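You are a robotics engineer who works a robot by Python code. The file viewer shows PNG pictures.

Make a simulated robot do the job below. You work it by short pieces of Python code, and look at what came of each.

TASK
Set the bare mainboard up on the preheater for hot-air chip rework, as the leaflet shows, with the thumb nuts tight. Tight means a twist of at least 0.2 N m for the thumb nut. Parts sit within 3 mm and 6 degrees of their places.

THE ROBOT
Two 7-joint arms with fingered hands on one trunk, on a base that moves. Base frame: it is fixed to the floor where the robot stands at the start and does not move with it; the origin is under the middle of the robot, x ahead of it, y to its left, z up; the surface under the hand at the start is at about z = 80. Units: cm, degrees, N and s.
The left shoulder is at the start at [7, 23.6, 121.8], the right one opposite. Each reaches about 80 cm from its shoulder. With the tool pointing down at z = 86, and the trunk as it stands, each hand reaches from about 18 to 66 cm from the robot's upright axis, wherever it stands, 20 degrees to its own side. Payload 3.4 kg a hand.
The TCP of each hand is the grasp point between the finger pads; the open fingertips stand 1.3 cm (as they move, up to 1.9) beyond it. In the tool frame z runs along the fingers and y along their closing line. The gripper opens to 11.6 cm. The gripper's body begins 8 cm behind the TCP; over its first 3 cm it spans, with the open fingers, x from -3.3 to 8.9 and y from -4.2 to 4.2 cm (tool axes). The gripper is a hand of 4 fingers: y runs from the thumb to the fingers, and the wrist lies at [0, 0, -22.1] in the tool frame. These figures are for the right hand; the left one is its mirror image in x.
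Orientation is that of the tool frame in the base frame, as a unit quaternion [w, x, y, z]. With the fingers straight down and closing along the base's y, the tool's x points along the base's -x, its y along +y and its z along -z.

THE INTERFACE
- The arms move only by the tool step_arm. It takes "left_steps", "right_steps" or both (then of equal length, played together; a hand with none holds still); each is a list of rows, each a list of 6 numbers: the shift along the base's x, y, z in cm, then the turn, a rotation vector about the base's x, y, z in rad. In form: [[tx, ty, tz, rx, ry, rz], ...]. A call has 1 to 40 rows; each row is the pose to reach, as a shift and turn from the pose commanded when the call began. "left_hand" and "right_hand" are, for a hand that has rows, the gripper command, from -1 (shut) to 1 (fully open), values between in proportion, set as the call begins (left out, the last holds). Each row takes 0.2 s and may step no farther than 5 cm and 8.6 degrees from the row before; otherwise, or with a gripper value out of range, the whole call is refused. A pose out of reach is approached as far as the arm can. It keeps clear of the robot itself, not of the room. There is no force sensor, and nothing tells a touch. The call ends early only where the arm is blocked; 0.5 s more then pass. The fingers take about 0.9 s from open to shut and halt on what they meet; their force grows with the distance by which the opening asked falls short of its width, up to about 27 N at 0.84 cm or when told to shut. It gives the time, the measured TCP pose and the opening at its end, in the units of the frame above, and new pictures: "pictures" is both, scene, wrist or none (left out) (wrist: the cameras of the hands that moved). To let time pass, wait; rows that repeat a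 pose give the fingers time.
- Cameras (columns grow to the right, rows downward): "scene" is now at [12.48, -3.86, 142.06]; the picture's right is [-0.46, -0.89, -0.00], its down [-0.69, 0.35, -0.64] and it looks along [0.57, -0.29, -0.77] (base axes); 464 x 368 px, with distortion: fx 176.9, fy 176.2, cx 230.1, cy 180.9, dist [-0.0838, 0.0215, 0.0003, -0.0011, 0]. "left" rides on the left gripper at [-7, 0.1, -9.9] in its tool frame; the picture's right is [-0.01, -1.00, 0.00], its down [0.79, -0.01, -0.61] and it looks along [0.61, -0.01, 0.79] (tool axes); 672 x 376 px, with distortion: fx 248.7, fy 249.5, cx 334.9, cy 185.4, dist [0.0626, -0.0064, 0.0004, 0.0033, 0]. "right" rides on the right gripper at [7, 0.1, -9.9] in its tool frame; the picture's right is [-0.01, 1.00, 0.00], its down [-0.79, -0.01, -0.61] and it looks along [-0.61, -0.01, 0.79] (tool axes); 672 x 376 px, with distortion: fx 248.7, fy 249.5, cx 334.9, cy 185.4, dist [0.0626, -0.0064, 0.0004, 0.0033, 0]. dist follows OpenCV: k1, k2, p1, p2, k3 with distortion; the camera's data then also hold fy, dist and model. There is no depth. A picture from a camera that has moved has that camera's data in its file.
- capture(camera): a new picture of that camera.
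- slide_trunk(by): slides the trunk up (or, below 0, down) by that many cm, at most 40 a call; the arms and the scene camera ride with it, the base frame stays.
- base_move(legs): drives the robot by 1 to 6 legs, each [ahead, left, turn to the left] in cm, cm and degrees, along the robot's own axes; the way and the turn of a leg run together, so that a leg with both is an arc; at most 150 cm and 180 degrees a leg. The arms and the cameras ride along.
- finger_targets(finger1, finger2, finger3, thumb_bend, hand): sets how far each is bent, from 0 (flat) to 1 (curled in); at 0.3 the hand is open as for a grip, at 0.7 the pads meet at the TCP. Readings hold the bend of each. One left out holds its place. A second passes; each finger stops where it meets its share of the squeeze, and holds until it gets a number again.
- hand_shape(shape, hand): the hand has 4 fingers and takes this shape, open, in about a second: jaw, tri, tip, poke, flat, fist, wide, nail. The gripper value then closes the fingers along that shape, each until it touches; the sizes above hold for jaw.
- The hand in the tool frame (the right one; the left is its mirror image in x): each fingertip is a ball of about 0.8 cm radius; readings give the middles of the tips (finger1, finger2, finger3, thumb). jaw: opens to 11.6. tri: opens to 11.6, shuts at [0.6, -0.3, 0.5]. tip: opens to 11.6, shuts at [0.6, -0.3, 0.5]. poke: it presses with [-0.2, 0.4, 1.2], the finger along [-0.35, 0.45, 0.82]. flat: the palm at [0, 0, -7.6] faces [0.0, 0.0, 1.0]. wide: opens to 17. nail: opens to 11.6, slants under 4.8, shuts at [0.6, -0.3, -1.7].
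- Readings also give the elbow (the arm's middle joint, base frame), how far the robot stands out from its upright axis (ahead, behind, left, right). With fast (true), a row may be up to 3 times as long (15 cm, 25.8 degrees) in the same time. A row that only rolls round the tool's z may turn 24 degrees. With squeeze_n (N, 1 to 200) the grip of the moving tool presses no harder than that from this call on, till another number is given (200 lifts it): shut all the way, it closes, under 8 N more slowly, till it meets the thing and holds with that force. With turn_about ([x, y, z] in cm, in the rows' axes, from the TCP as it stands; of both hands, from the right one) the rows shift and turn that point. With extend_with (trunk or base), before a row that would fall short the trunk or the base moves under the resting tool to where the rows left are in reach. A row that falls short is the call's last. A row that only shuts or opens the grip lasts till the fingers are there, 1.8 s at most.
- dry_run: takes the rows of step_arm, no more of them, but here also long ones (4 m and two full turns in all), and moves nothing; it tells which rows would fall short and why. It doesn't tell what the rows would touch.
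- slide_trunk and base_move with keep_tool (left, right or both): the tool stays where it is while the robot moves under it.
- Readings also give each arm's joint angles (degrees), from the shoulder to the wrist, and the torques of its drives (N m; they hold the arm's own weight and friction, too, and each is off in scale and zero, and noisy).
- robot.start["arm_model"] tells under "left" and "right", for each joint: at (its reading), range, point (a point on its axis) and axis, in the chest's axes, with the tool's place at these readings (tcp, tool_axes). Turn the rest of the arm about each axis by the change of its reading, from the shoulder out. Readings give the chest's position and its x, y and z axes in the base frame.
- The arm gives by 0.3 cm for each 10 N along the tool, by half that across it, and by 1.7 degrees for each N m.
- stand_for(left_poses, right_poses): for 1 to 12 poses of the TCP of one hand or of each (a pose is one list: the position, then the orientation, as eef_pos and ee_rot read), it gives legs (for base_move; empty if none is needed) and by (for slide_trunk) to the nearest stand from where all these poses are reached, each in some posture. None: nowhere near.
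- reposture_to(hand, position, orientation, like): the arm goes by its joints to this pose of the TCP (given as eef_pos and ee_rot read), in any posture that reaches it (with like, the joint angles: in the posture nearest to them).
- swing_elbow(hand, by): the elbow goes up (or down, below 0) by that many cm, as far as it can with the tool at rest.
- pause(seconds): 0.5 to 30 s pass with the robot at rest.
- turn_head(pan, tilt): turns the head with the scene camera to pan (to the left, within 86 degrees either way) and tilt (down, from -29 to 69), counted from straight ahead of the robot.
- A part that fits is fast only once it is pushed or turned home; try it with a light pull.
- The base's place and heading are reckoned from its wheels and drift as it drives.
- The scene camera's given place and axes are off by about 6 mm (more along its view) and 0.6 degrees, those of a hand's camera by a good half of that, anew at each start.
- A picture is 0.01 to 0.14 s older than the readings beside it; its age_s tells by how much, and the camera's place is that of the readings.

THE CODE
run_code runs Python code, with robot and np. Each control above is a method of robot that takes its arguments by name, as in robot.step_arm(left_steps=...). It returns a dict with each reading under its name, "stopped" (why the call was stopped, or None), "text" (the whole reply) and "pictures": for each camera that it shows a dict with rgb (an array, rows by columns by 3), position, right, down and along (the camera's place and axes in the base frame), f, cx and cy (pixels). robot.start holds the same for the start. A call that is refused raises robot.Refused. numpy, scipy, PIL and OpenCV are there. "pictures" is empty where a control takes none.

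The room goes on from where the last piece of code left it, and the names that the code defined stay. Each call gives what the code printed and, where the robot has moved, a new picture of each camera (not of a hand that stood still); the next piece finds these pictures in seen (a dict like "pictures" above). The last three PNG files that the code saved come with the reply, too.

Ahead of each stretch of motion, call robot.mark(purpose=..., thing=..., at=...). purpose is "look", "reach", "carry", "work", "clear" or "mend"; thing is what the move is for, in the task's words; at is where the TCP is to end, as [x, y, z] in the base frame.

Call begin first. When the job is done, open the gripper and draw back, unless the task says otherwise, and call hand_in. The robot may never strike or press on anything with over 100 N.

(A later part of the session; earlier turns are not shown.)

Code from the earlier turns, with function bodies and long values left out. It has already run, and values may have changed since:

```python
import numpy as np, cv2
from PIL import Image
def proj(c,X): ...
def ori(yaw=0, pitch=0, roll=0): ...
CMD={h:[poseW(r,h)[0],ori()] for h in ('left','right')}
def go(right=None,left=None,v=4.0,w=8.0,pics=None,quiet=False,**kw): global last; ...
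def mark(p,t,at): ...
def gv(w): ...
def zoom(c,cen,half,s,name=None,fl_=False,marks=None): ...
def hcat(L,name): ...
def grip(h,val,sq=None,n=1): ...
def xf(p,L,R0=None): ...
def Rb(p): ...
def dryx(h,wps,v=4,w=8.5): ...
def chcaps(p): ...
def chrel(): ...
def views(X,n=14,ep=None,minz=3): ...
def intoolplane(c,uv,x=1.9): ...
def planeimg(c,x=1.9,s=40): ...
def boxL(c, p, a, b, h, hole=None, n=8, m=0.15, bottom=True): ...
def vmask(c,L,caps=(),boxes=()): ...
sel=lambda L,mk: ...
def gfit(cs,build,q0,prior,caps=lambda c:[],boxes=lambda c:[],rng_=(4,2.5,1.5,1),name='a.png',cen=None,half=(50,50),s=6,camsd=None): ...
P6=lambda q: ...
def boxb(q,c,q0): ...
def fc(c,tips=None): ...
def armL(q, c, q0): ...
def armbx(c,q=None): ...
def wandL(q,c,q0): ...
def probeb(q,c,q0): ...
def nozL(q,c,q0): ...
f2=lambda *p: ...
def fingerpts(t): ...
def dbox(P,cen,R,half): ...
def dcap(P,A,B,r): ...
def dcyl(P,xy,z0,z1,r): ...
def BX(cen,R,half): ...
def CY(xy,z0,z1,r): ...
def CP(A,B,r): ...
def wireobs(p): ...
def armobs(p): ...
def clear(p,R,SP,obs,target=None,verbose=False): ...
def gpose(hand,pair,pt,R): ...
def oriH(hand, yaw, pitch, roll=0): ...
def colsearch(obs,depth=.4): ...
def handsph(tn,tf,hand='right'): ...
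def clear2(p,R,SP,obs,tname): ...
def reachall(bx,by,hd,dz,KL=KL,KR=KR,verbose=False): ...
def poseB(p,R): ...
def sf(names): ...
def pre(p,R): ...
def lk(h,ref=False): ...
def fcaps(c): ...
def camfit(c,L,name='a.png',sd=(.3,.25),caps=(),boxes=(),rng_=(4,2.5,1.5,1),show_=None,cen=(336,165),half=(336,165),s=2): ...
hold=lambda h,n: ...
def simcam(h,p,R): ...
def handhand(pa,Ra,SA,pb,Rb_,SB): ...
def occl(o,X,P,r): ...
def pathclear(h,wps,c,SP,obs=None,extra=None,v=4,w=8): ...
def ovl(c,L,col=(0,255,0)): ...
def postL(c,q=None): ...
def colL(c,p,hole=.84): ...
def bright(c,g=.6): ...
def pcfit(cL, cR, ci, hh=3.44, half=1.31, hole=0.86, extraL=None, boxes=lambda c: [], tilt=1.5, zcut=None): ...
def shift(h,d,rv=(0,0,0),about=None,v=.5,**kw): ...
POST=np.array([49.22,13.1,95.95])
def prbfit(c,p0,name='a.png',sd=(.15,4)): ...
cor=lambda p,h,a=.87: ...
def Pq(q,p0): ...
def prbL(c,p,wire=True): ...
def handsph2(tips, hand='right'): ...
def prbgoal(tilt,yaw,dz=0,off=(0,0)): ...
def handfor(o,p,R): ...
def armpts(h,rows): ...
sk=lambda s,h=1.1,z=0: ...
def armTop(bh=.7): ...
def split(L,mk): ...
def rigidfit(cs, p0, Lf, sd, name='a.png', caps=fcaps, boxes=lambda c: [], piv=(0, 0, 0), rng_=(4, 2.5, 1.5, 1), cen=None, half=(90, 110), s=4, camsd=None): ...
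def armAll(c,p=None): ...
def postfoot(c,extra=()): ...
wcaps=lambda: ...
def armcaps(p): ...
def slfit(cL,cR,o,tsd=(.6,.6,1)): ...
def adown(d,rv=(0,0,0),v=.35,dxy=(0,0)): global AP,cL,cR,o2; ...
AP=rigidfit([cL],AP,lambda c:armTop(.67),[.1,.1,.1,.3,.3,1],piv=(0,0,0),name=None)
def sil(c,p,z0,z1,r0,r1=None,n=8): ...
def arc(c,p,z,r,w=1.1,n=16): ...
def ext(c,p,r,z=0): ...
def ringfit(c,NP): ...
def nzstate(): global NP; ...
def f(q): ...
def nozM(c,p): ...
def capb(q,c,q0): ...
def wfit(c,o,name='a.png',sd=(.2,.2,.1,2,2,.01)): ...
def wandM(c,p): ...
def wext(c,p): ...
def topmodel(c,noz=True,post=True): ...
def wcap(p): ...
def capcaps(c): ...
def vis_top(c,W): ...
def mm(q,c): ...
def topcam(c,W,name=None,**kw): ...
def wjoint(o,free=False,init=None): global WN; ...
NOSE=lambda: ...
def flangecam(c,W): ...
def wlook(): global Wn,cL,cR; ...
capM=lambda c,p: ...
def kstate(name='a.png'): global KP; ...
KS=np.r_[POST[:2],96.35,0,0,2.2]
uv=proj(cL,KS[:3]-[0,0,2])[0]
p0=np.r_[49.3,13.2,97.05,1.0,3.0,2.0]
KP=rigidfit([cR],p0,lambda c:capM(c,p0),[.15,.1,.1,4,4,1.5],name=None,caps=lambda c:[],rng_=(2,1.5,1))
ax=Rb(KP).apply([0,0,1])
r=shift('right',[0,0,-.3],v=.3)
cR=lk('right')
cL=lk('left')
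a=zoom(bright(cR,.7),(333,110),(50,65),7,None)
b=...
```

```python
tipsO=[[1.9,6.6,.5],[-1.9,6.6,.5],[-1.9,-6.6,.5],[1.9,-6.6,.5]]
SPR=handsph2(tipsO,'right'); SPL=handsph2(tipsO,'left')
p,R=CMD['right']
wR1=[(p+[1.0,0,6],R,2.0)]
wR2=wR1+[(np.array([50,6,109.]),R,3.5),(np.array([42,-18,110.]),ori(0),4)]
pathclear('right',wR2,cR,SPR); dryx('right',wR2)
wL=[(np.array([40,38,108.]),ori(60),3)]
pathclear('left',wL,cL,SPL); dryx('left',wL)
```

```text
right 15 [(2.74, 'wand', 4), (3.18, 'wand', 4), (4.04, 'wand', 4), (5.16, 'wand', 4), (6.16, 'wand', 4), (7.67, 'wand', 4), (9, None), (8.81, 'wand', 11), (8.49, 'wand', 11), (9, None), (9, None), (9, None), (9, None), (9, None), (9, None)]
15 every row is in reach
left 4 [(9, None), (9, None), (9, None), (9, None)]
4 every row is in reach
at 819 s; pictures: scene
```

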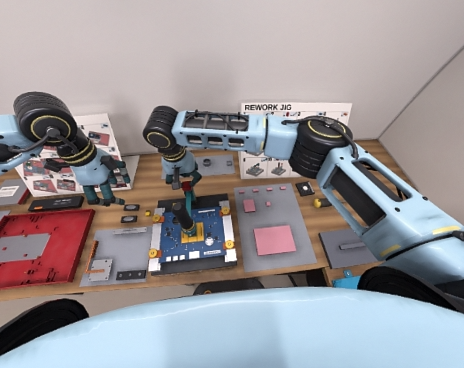

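```python
mark('clear','red cap',p+[1.0,0,6])
r=grip('right',gv(4.5),200)
r=go(right=[(p+[1.0,0,6],R,2.0)],right_hand=1)
cR=lk('right'); cL=lk('left')
KF=rigidfit([cR],KS,lambda c:capM(c,KS),[.3,.3,.3,4,4,3],name=None,caps=lambda c:[],rng_=(4,3,2,1.5,1))
a=zoom(bright(cR,.7),proj(cR,KS[:3])[0],(50,65),7,None,marks=ovl(cR,xf(KF,capM(cR,KF)),(0,255,255)))
b=zoom(bright(cL,.7),uv,(45,55),8,None)
hcat([a,b],'a.png')
```

```text
right pos [50.83 13.31 96.36] err [-0.29 -0.26  0.62] rot err [-0.18  0.24 -0.38] w 4.51 bend [0.55, 0.55, 0.55, 0.54] J [82.0, -4.8, -88.9, 73.9, 75.9, -88.8, -13.9]
[[1.88, 3.09, 0.38], [-1.87, 2.99, 0.46], [-1.92, -2.93, 0.37], [1.9, -3.08, 0.51]]
right pos [ 51.77  13.19 102.37] err [-0.34 -0.37  0.63] rot err [-0.08  0.36 -0.38] w 11.59 bend [0.3, 0.3, 0.3, 0.27] J [87.2, -5.6, -83.4, 72.0, 79.3, -94.7, -16.0]
R_392 tcp [ 52.17  13.36 102.34] -cmd [ 0.06 -0.21  0.6 ] [-0.12  0.28  0.12] fit None
L_393 tcp [ 44.35  29.97 103.6 ] -cmd [ 0.35 -0.03 -0.4 ] [ 0.17 -0.12  0.66] fit None
edgefit [49.22 13.24 96.27  0.33  1.41 -0.56] rms 0.16
at 822 s; pictures: scene, right, a.png
```

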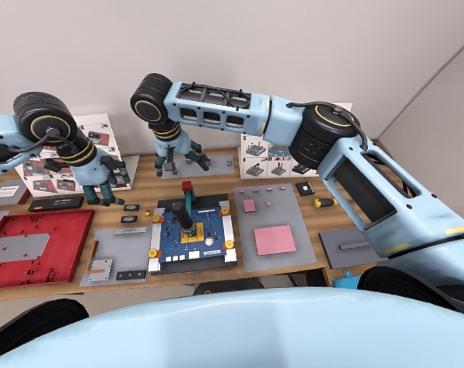

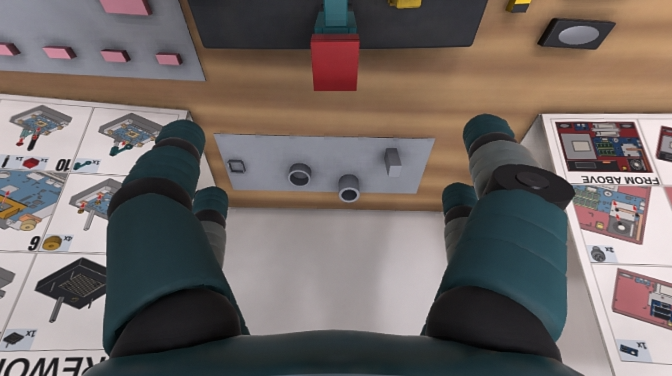

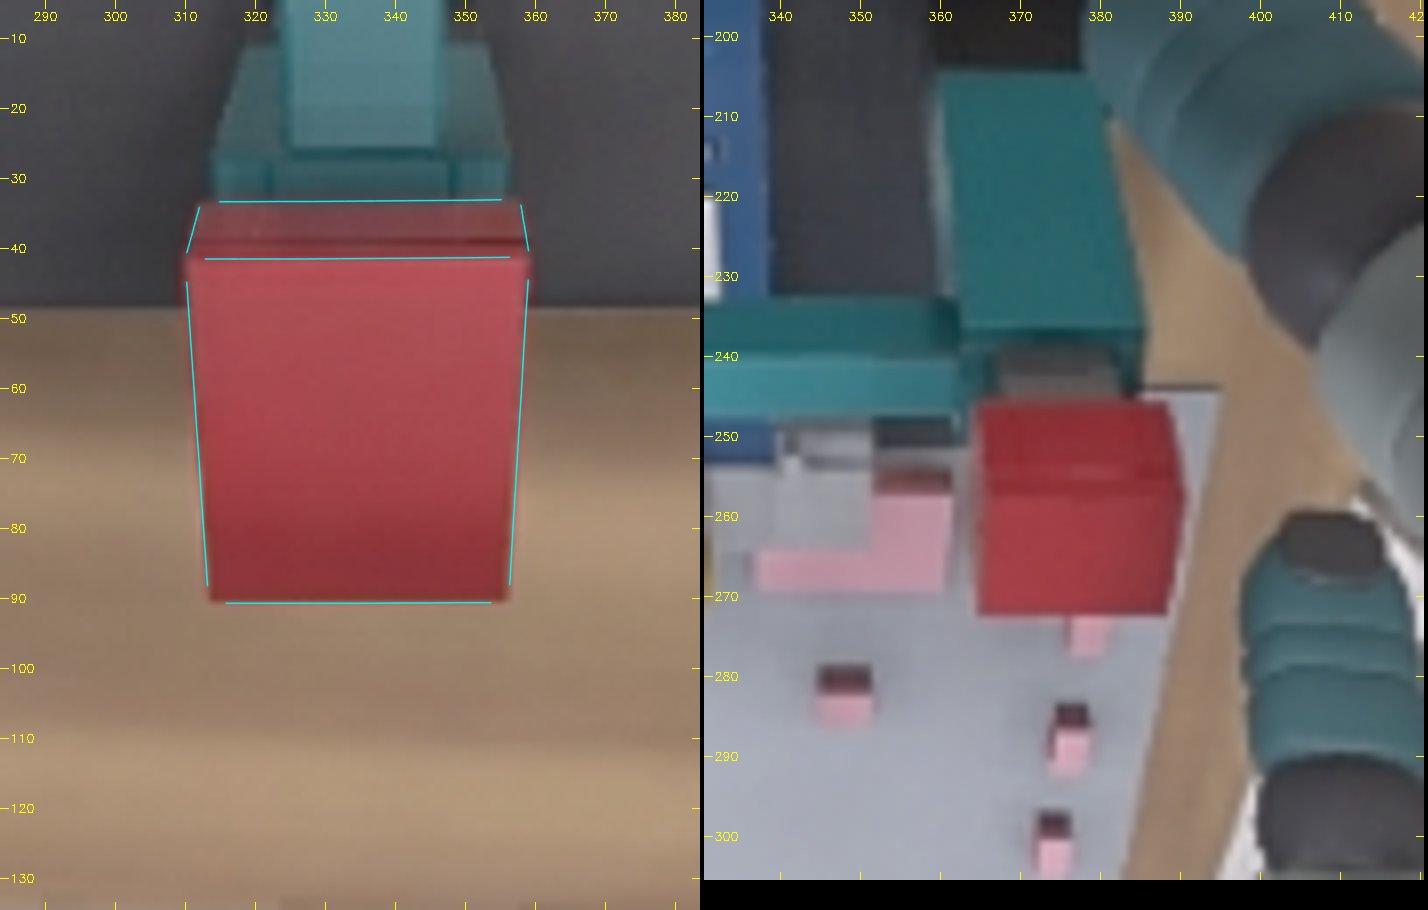

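```python
mark('clear','red cap',[42,-18,110.])
r=go(right=[(np.array([50,6,109.]),R,3.5),(np.array([42,-18,110.]),ori(0),4)],left=[(np.array([40,36,108.]),ori(85),1.5)],left_hand=1,right_hand=1)
cR=lk('right'); cL=lk('left')
Image.fromarray(cL['rgb']).resize((1680,940),Image.BICUBIC).save('a.png')
Image.fromarray(cR['rgb'][::-1,::-1]).resize((1680,940),Image.BICUBIC).save('b.png')
```

```text
right pos [ 41.43 -18.27 110.68] err [-0.57 -0.27  0.68] rot err [ 0.21  0.25 -0.08] w 11.59 bend [0.3, 0.3, 0.3, 0.27] J [94.2, 63.1, -74.2, 127.5, 103.9, -104.1, -24.4]
left pos [ 40.03  35.74 107.65] err [ 0.03 -0.26 -0.35] rot err [ 0.08 -0.08  0.13] w 11.6 bend [0.3, 0.3, 0.3, 0.28] J [84.9, 90.0, -70.4, 131.6, -80.3, 100.7, 38.6]
R_394 tcp [ 42.06 -18.27 110.67] -cmd [ 0.06 -0.27  0.67] [0.03 0.32 0.29] fit None
L_395 tcp [ 40.28  35.79 107.69] -cmd [ 0.28 -0.21 -0.31] [0.08 0.03 0.6 ] fit None
at 825 s; pictures: scene, right, left, a.png, b.png
```

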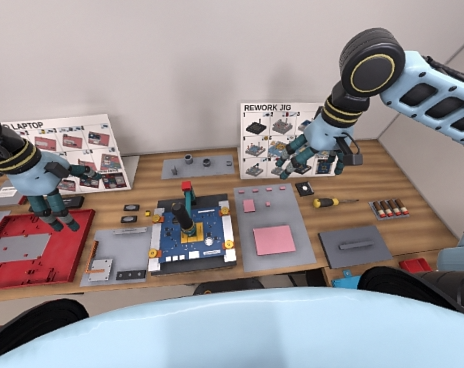

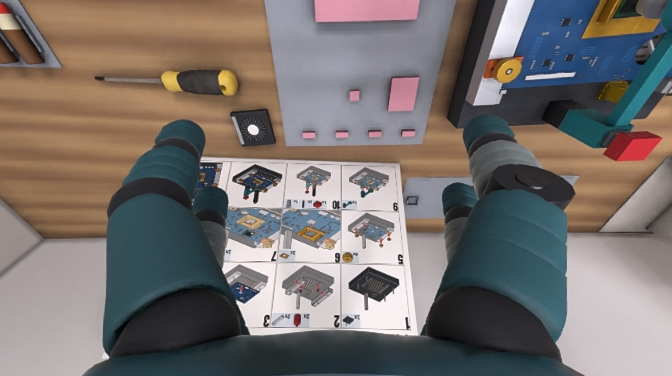

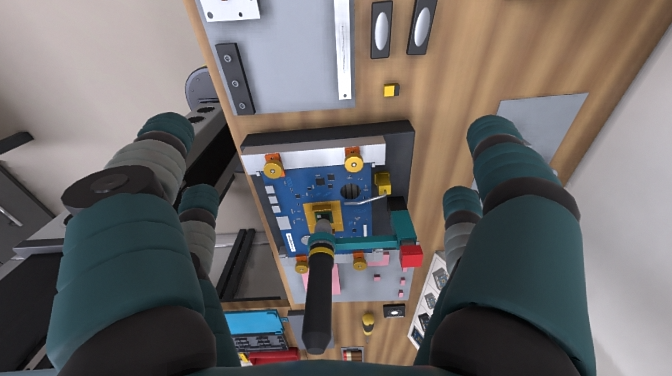

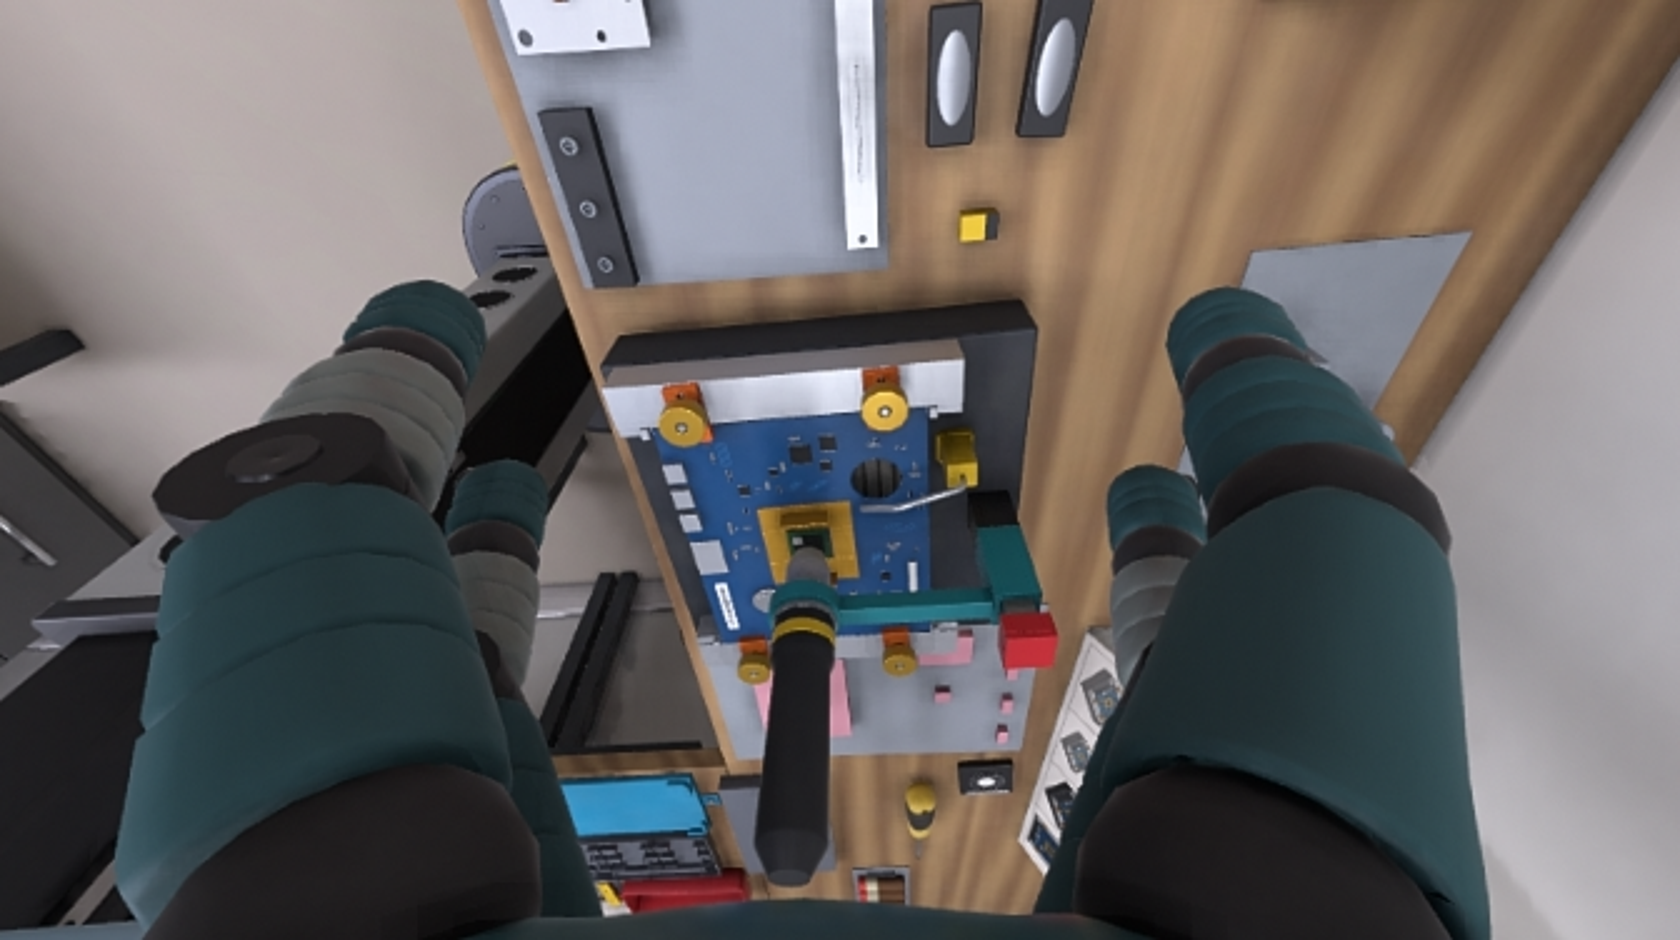

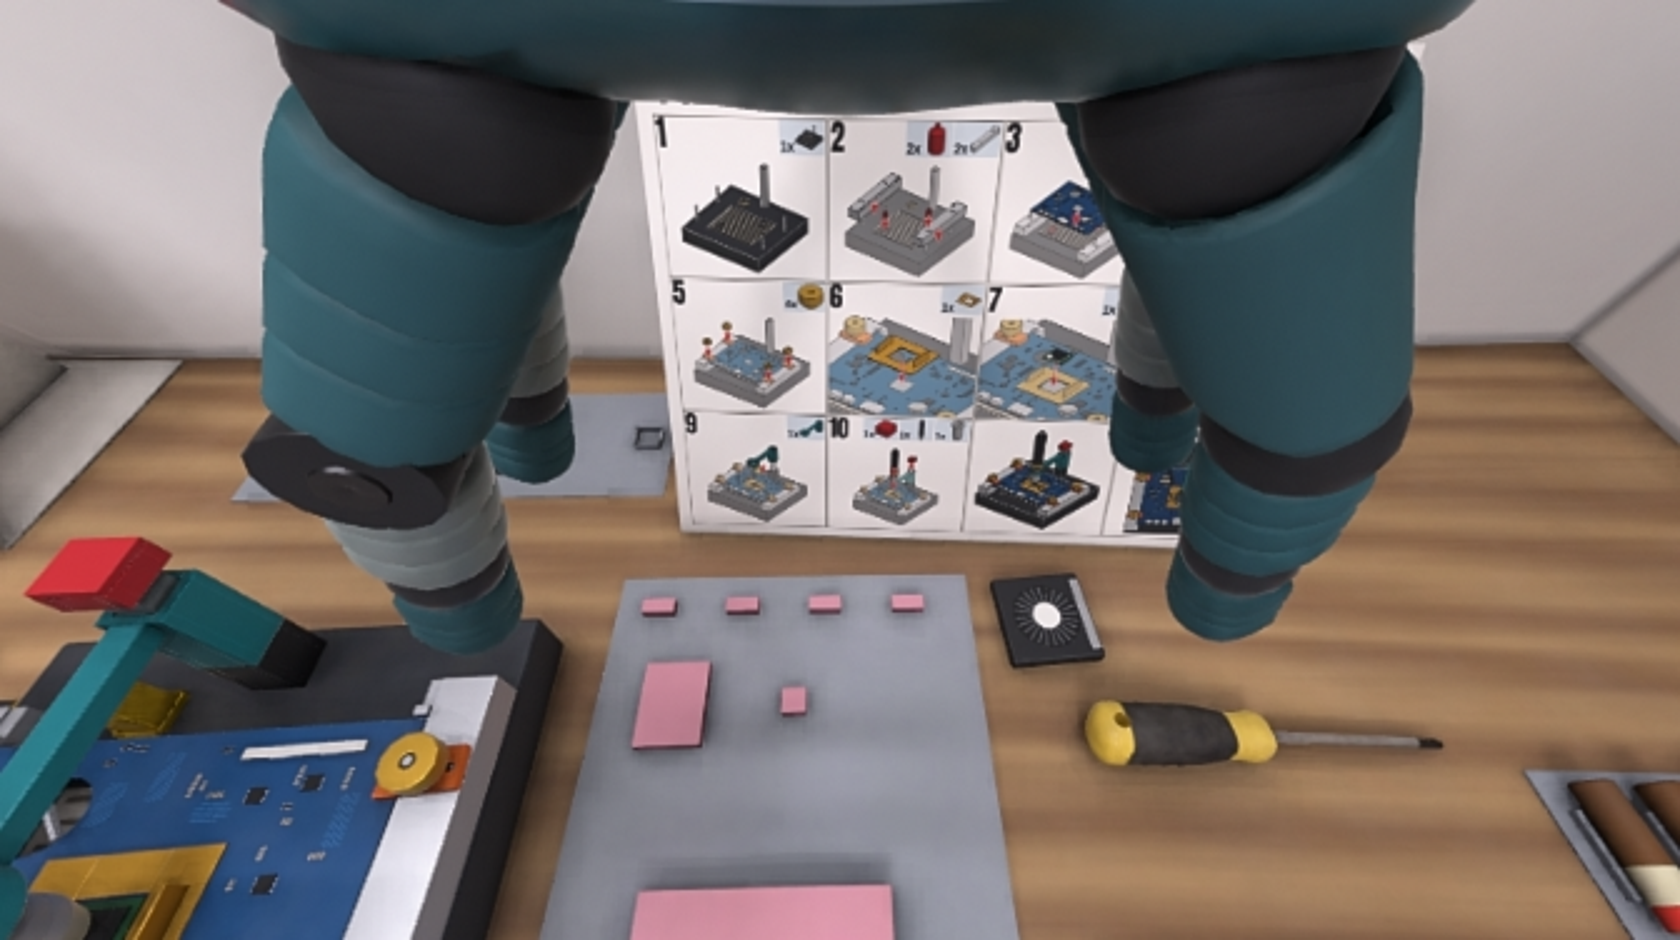

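```python
def crop(c,box,s,flip=False):
    a=c['rgb'][::-1,::-1] if flip else c['rgb']
    im=Image.fromarray(np.ascontiguousarray(a)).crop(box); return np.array(im.resize((im.width*s,im.height*s),Image.BICUBIC))
Image.fromarray(crop(bright(cL,.8),(230,110,440,360),5)).save('a.png')
Image.fromarray(crop(cR,(325,160,480,220),10,True)).save('b.png')
cS=robot.capture(camera='scene')['pictures']['scene']
Image.fromarray(crop(cS,(135,165,255,285),8)).save('c.png')
```

```text
at 825 s; pictures: a.png, b.png, c.png
```

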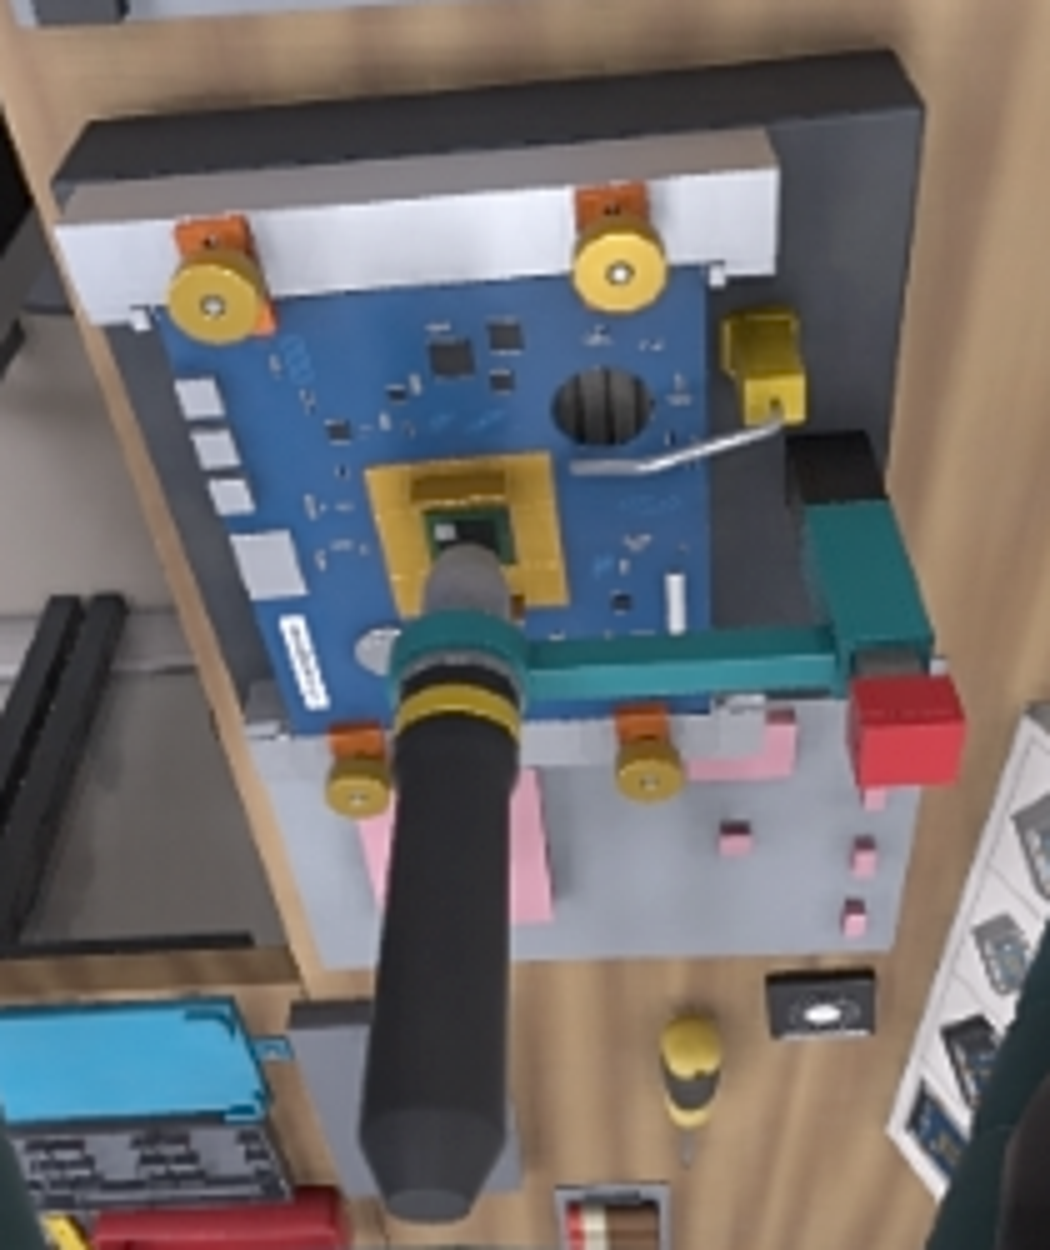

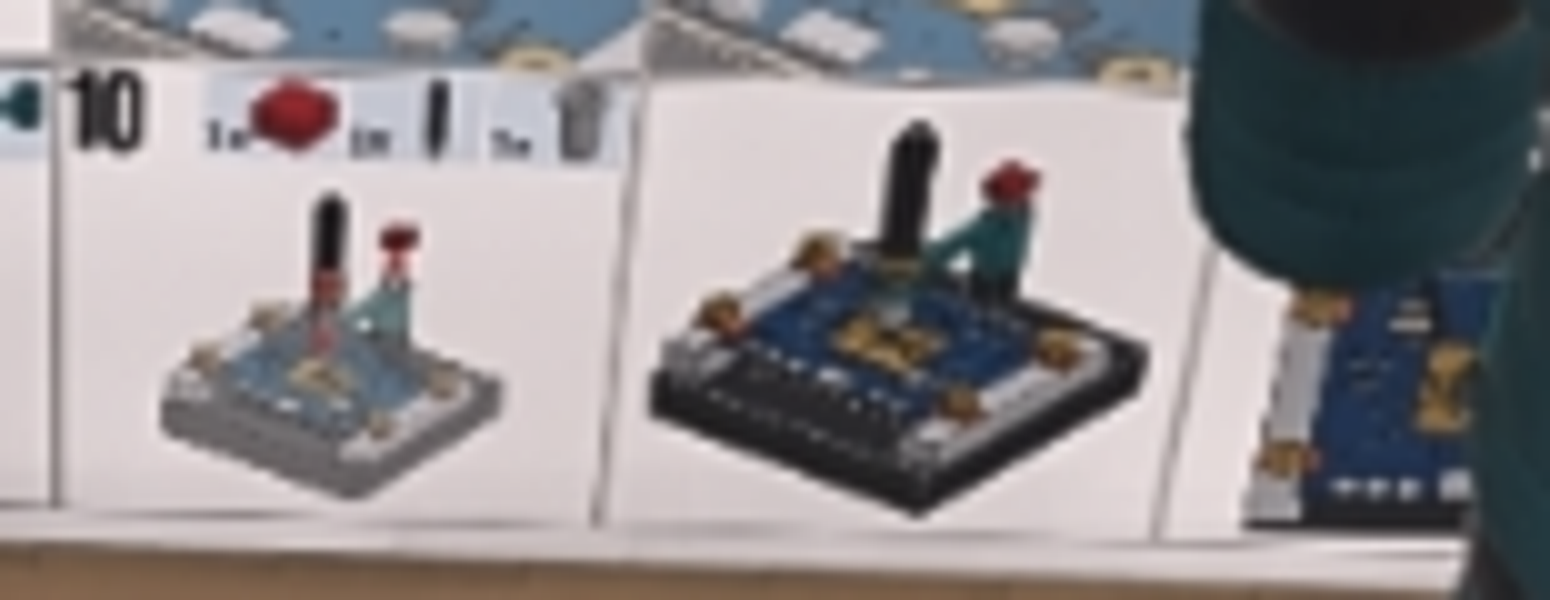

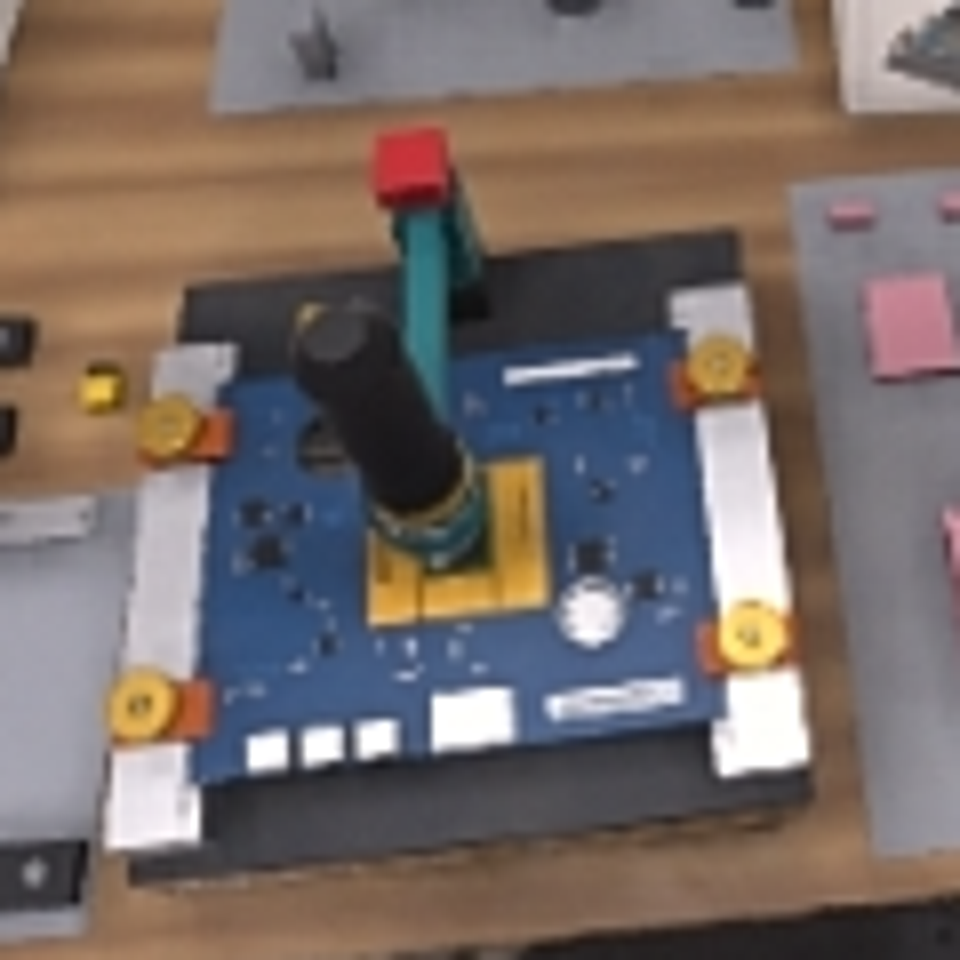

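```python
s0=robot.start['pictures']['scene']
Image.fromarray(s0['rgb']).resize((1392,1104),Image.BICUBIC).save('a.png')
Image.fromarray(cS['rgb']).resize((1392,1104),Image.BICUBIC).save('b.png')
```

```text
at 825 s; pictures: a.png, b.png
```

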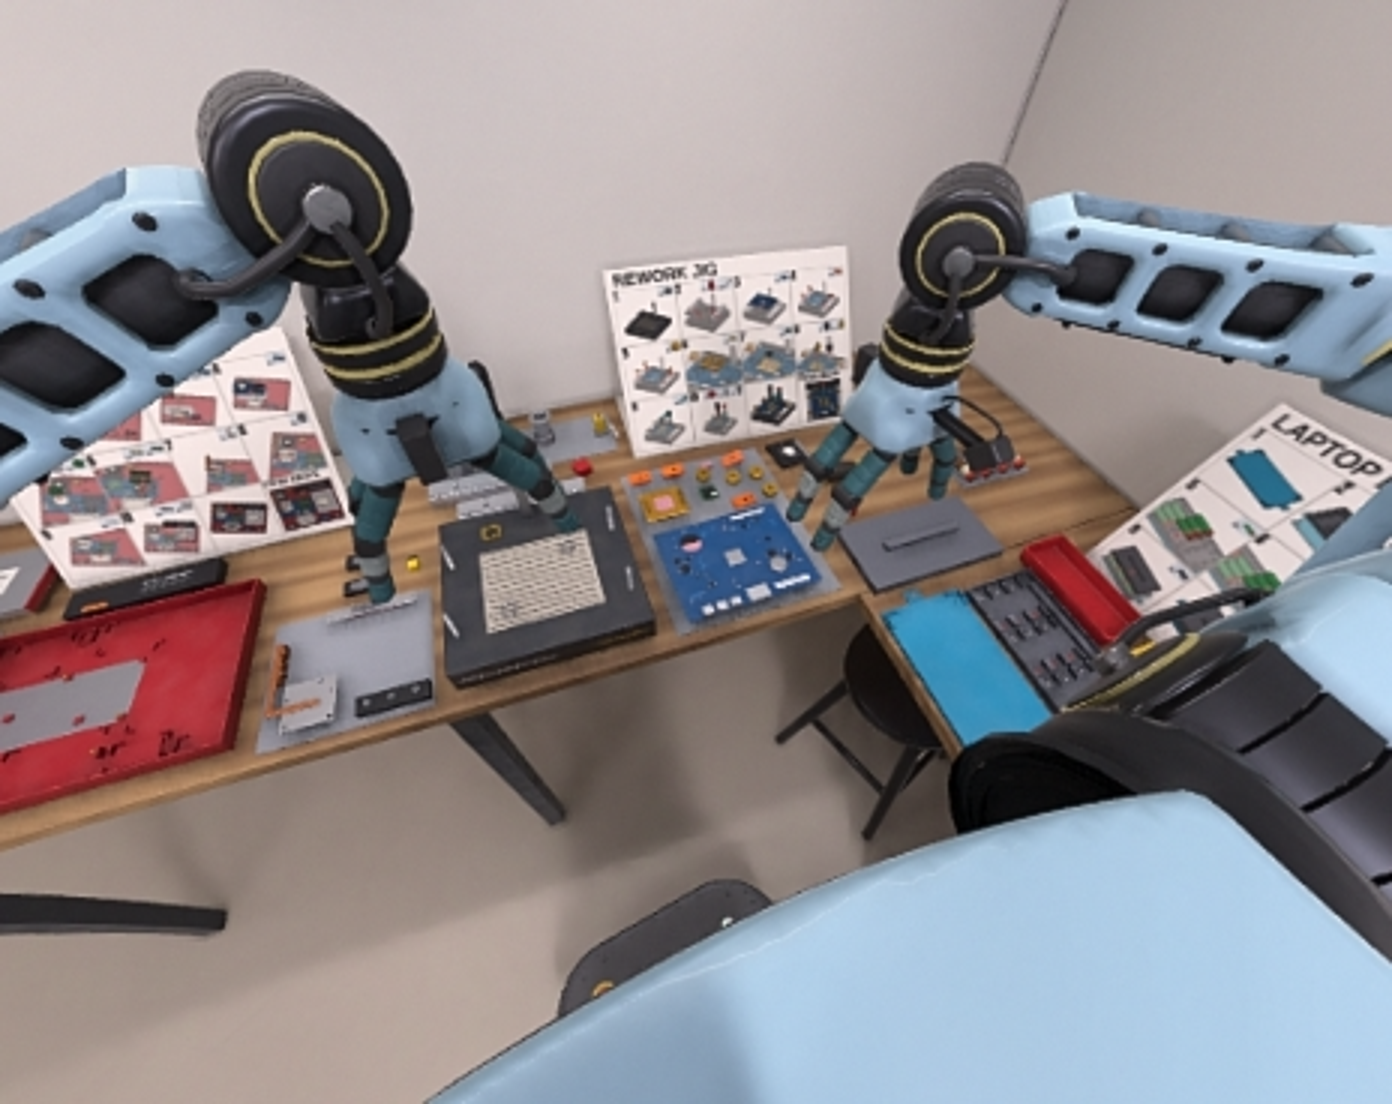

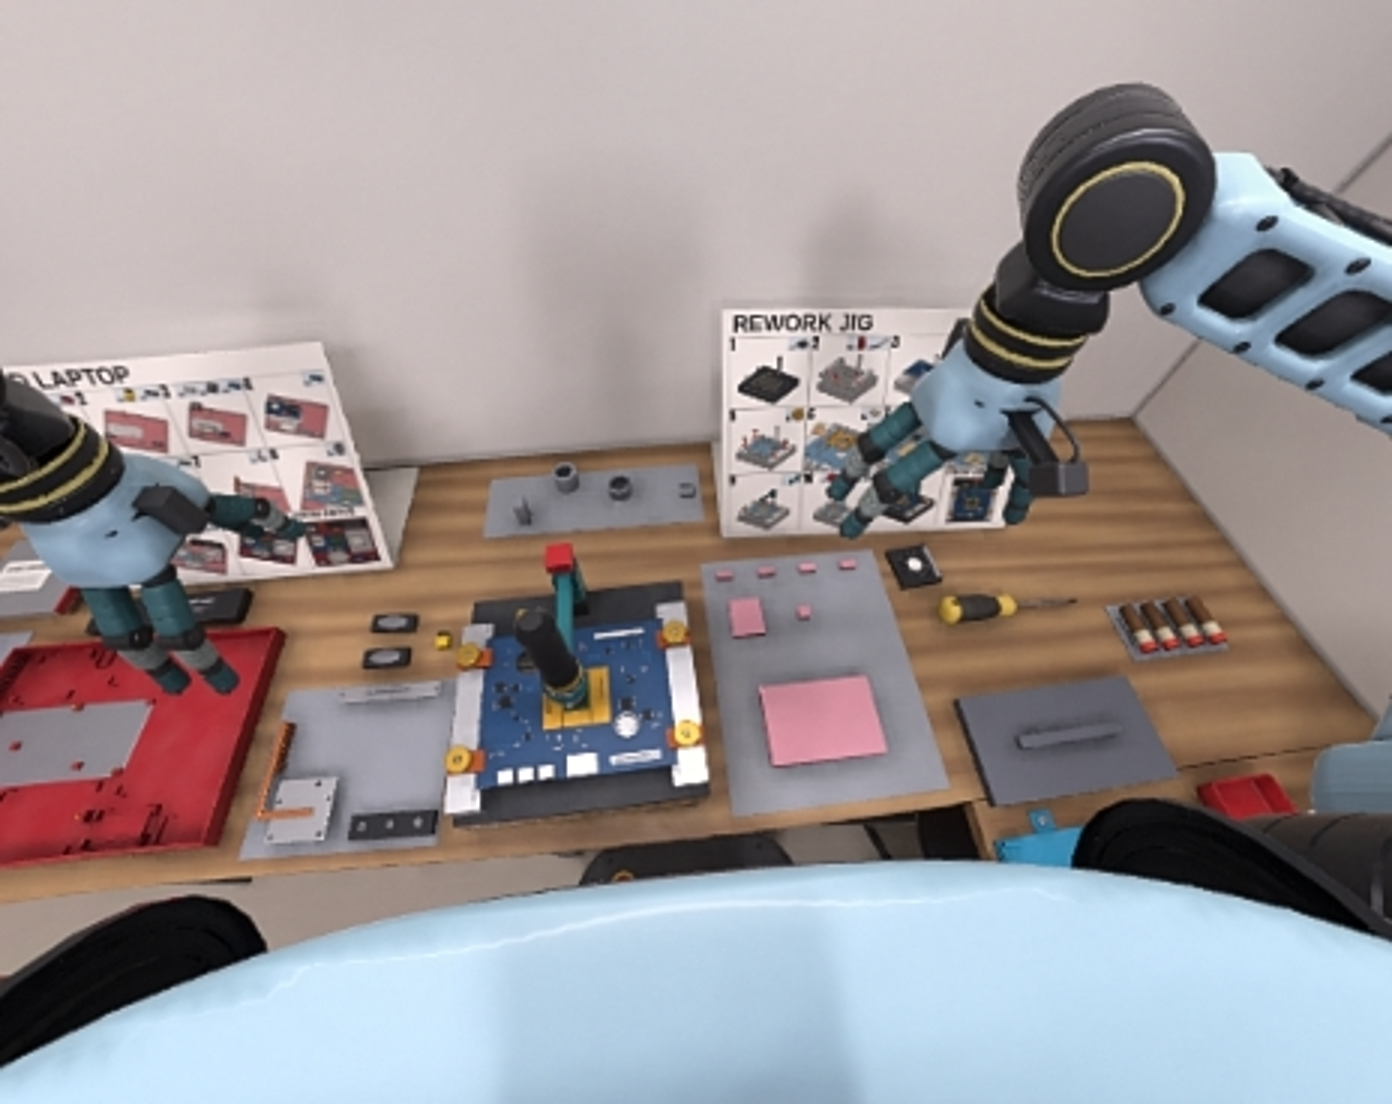

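Request:
hand_in()

```text
Handed in.
```

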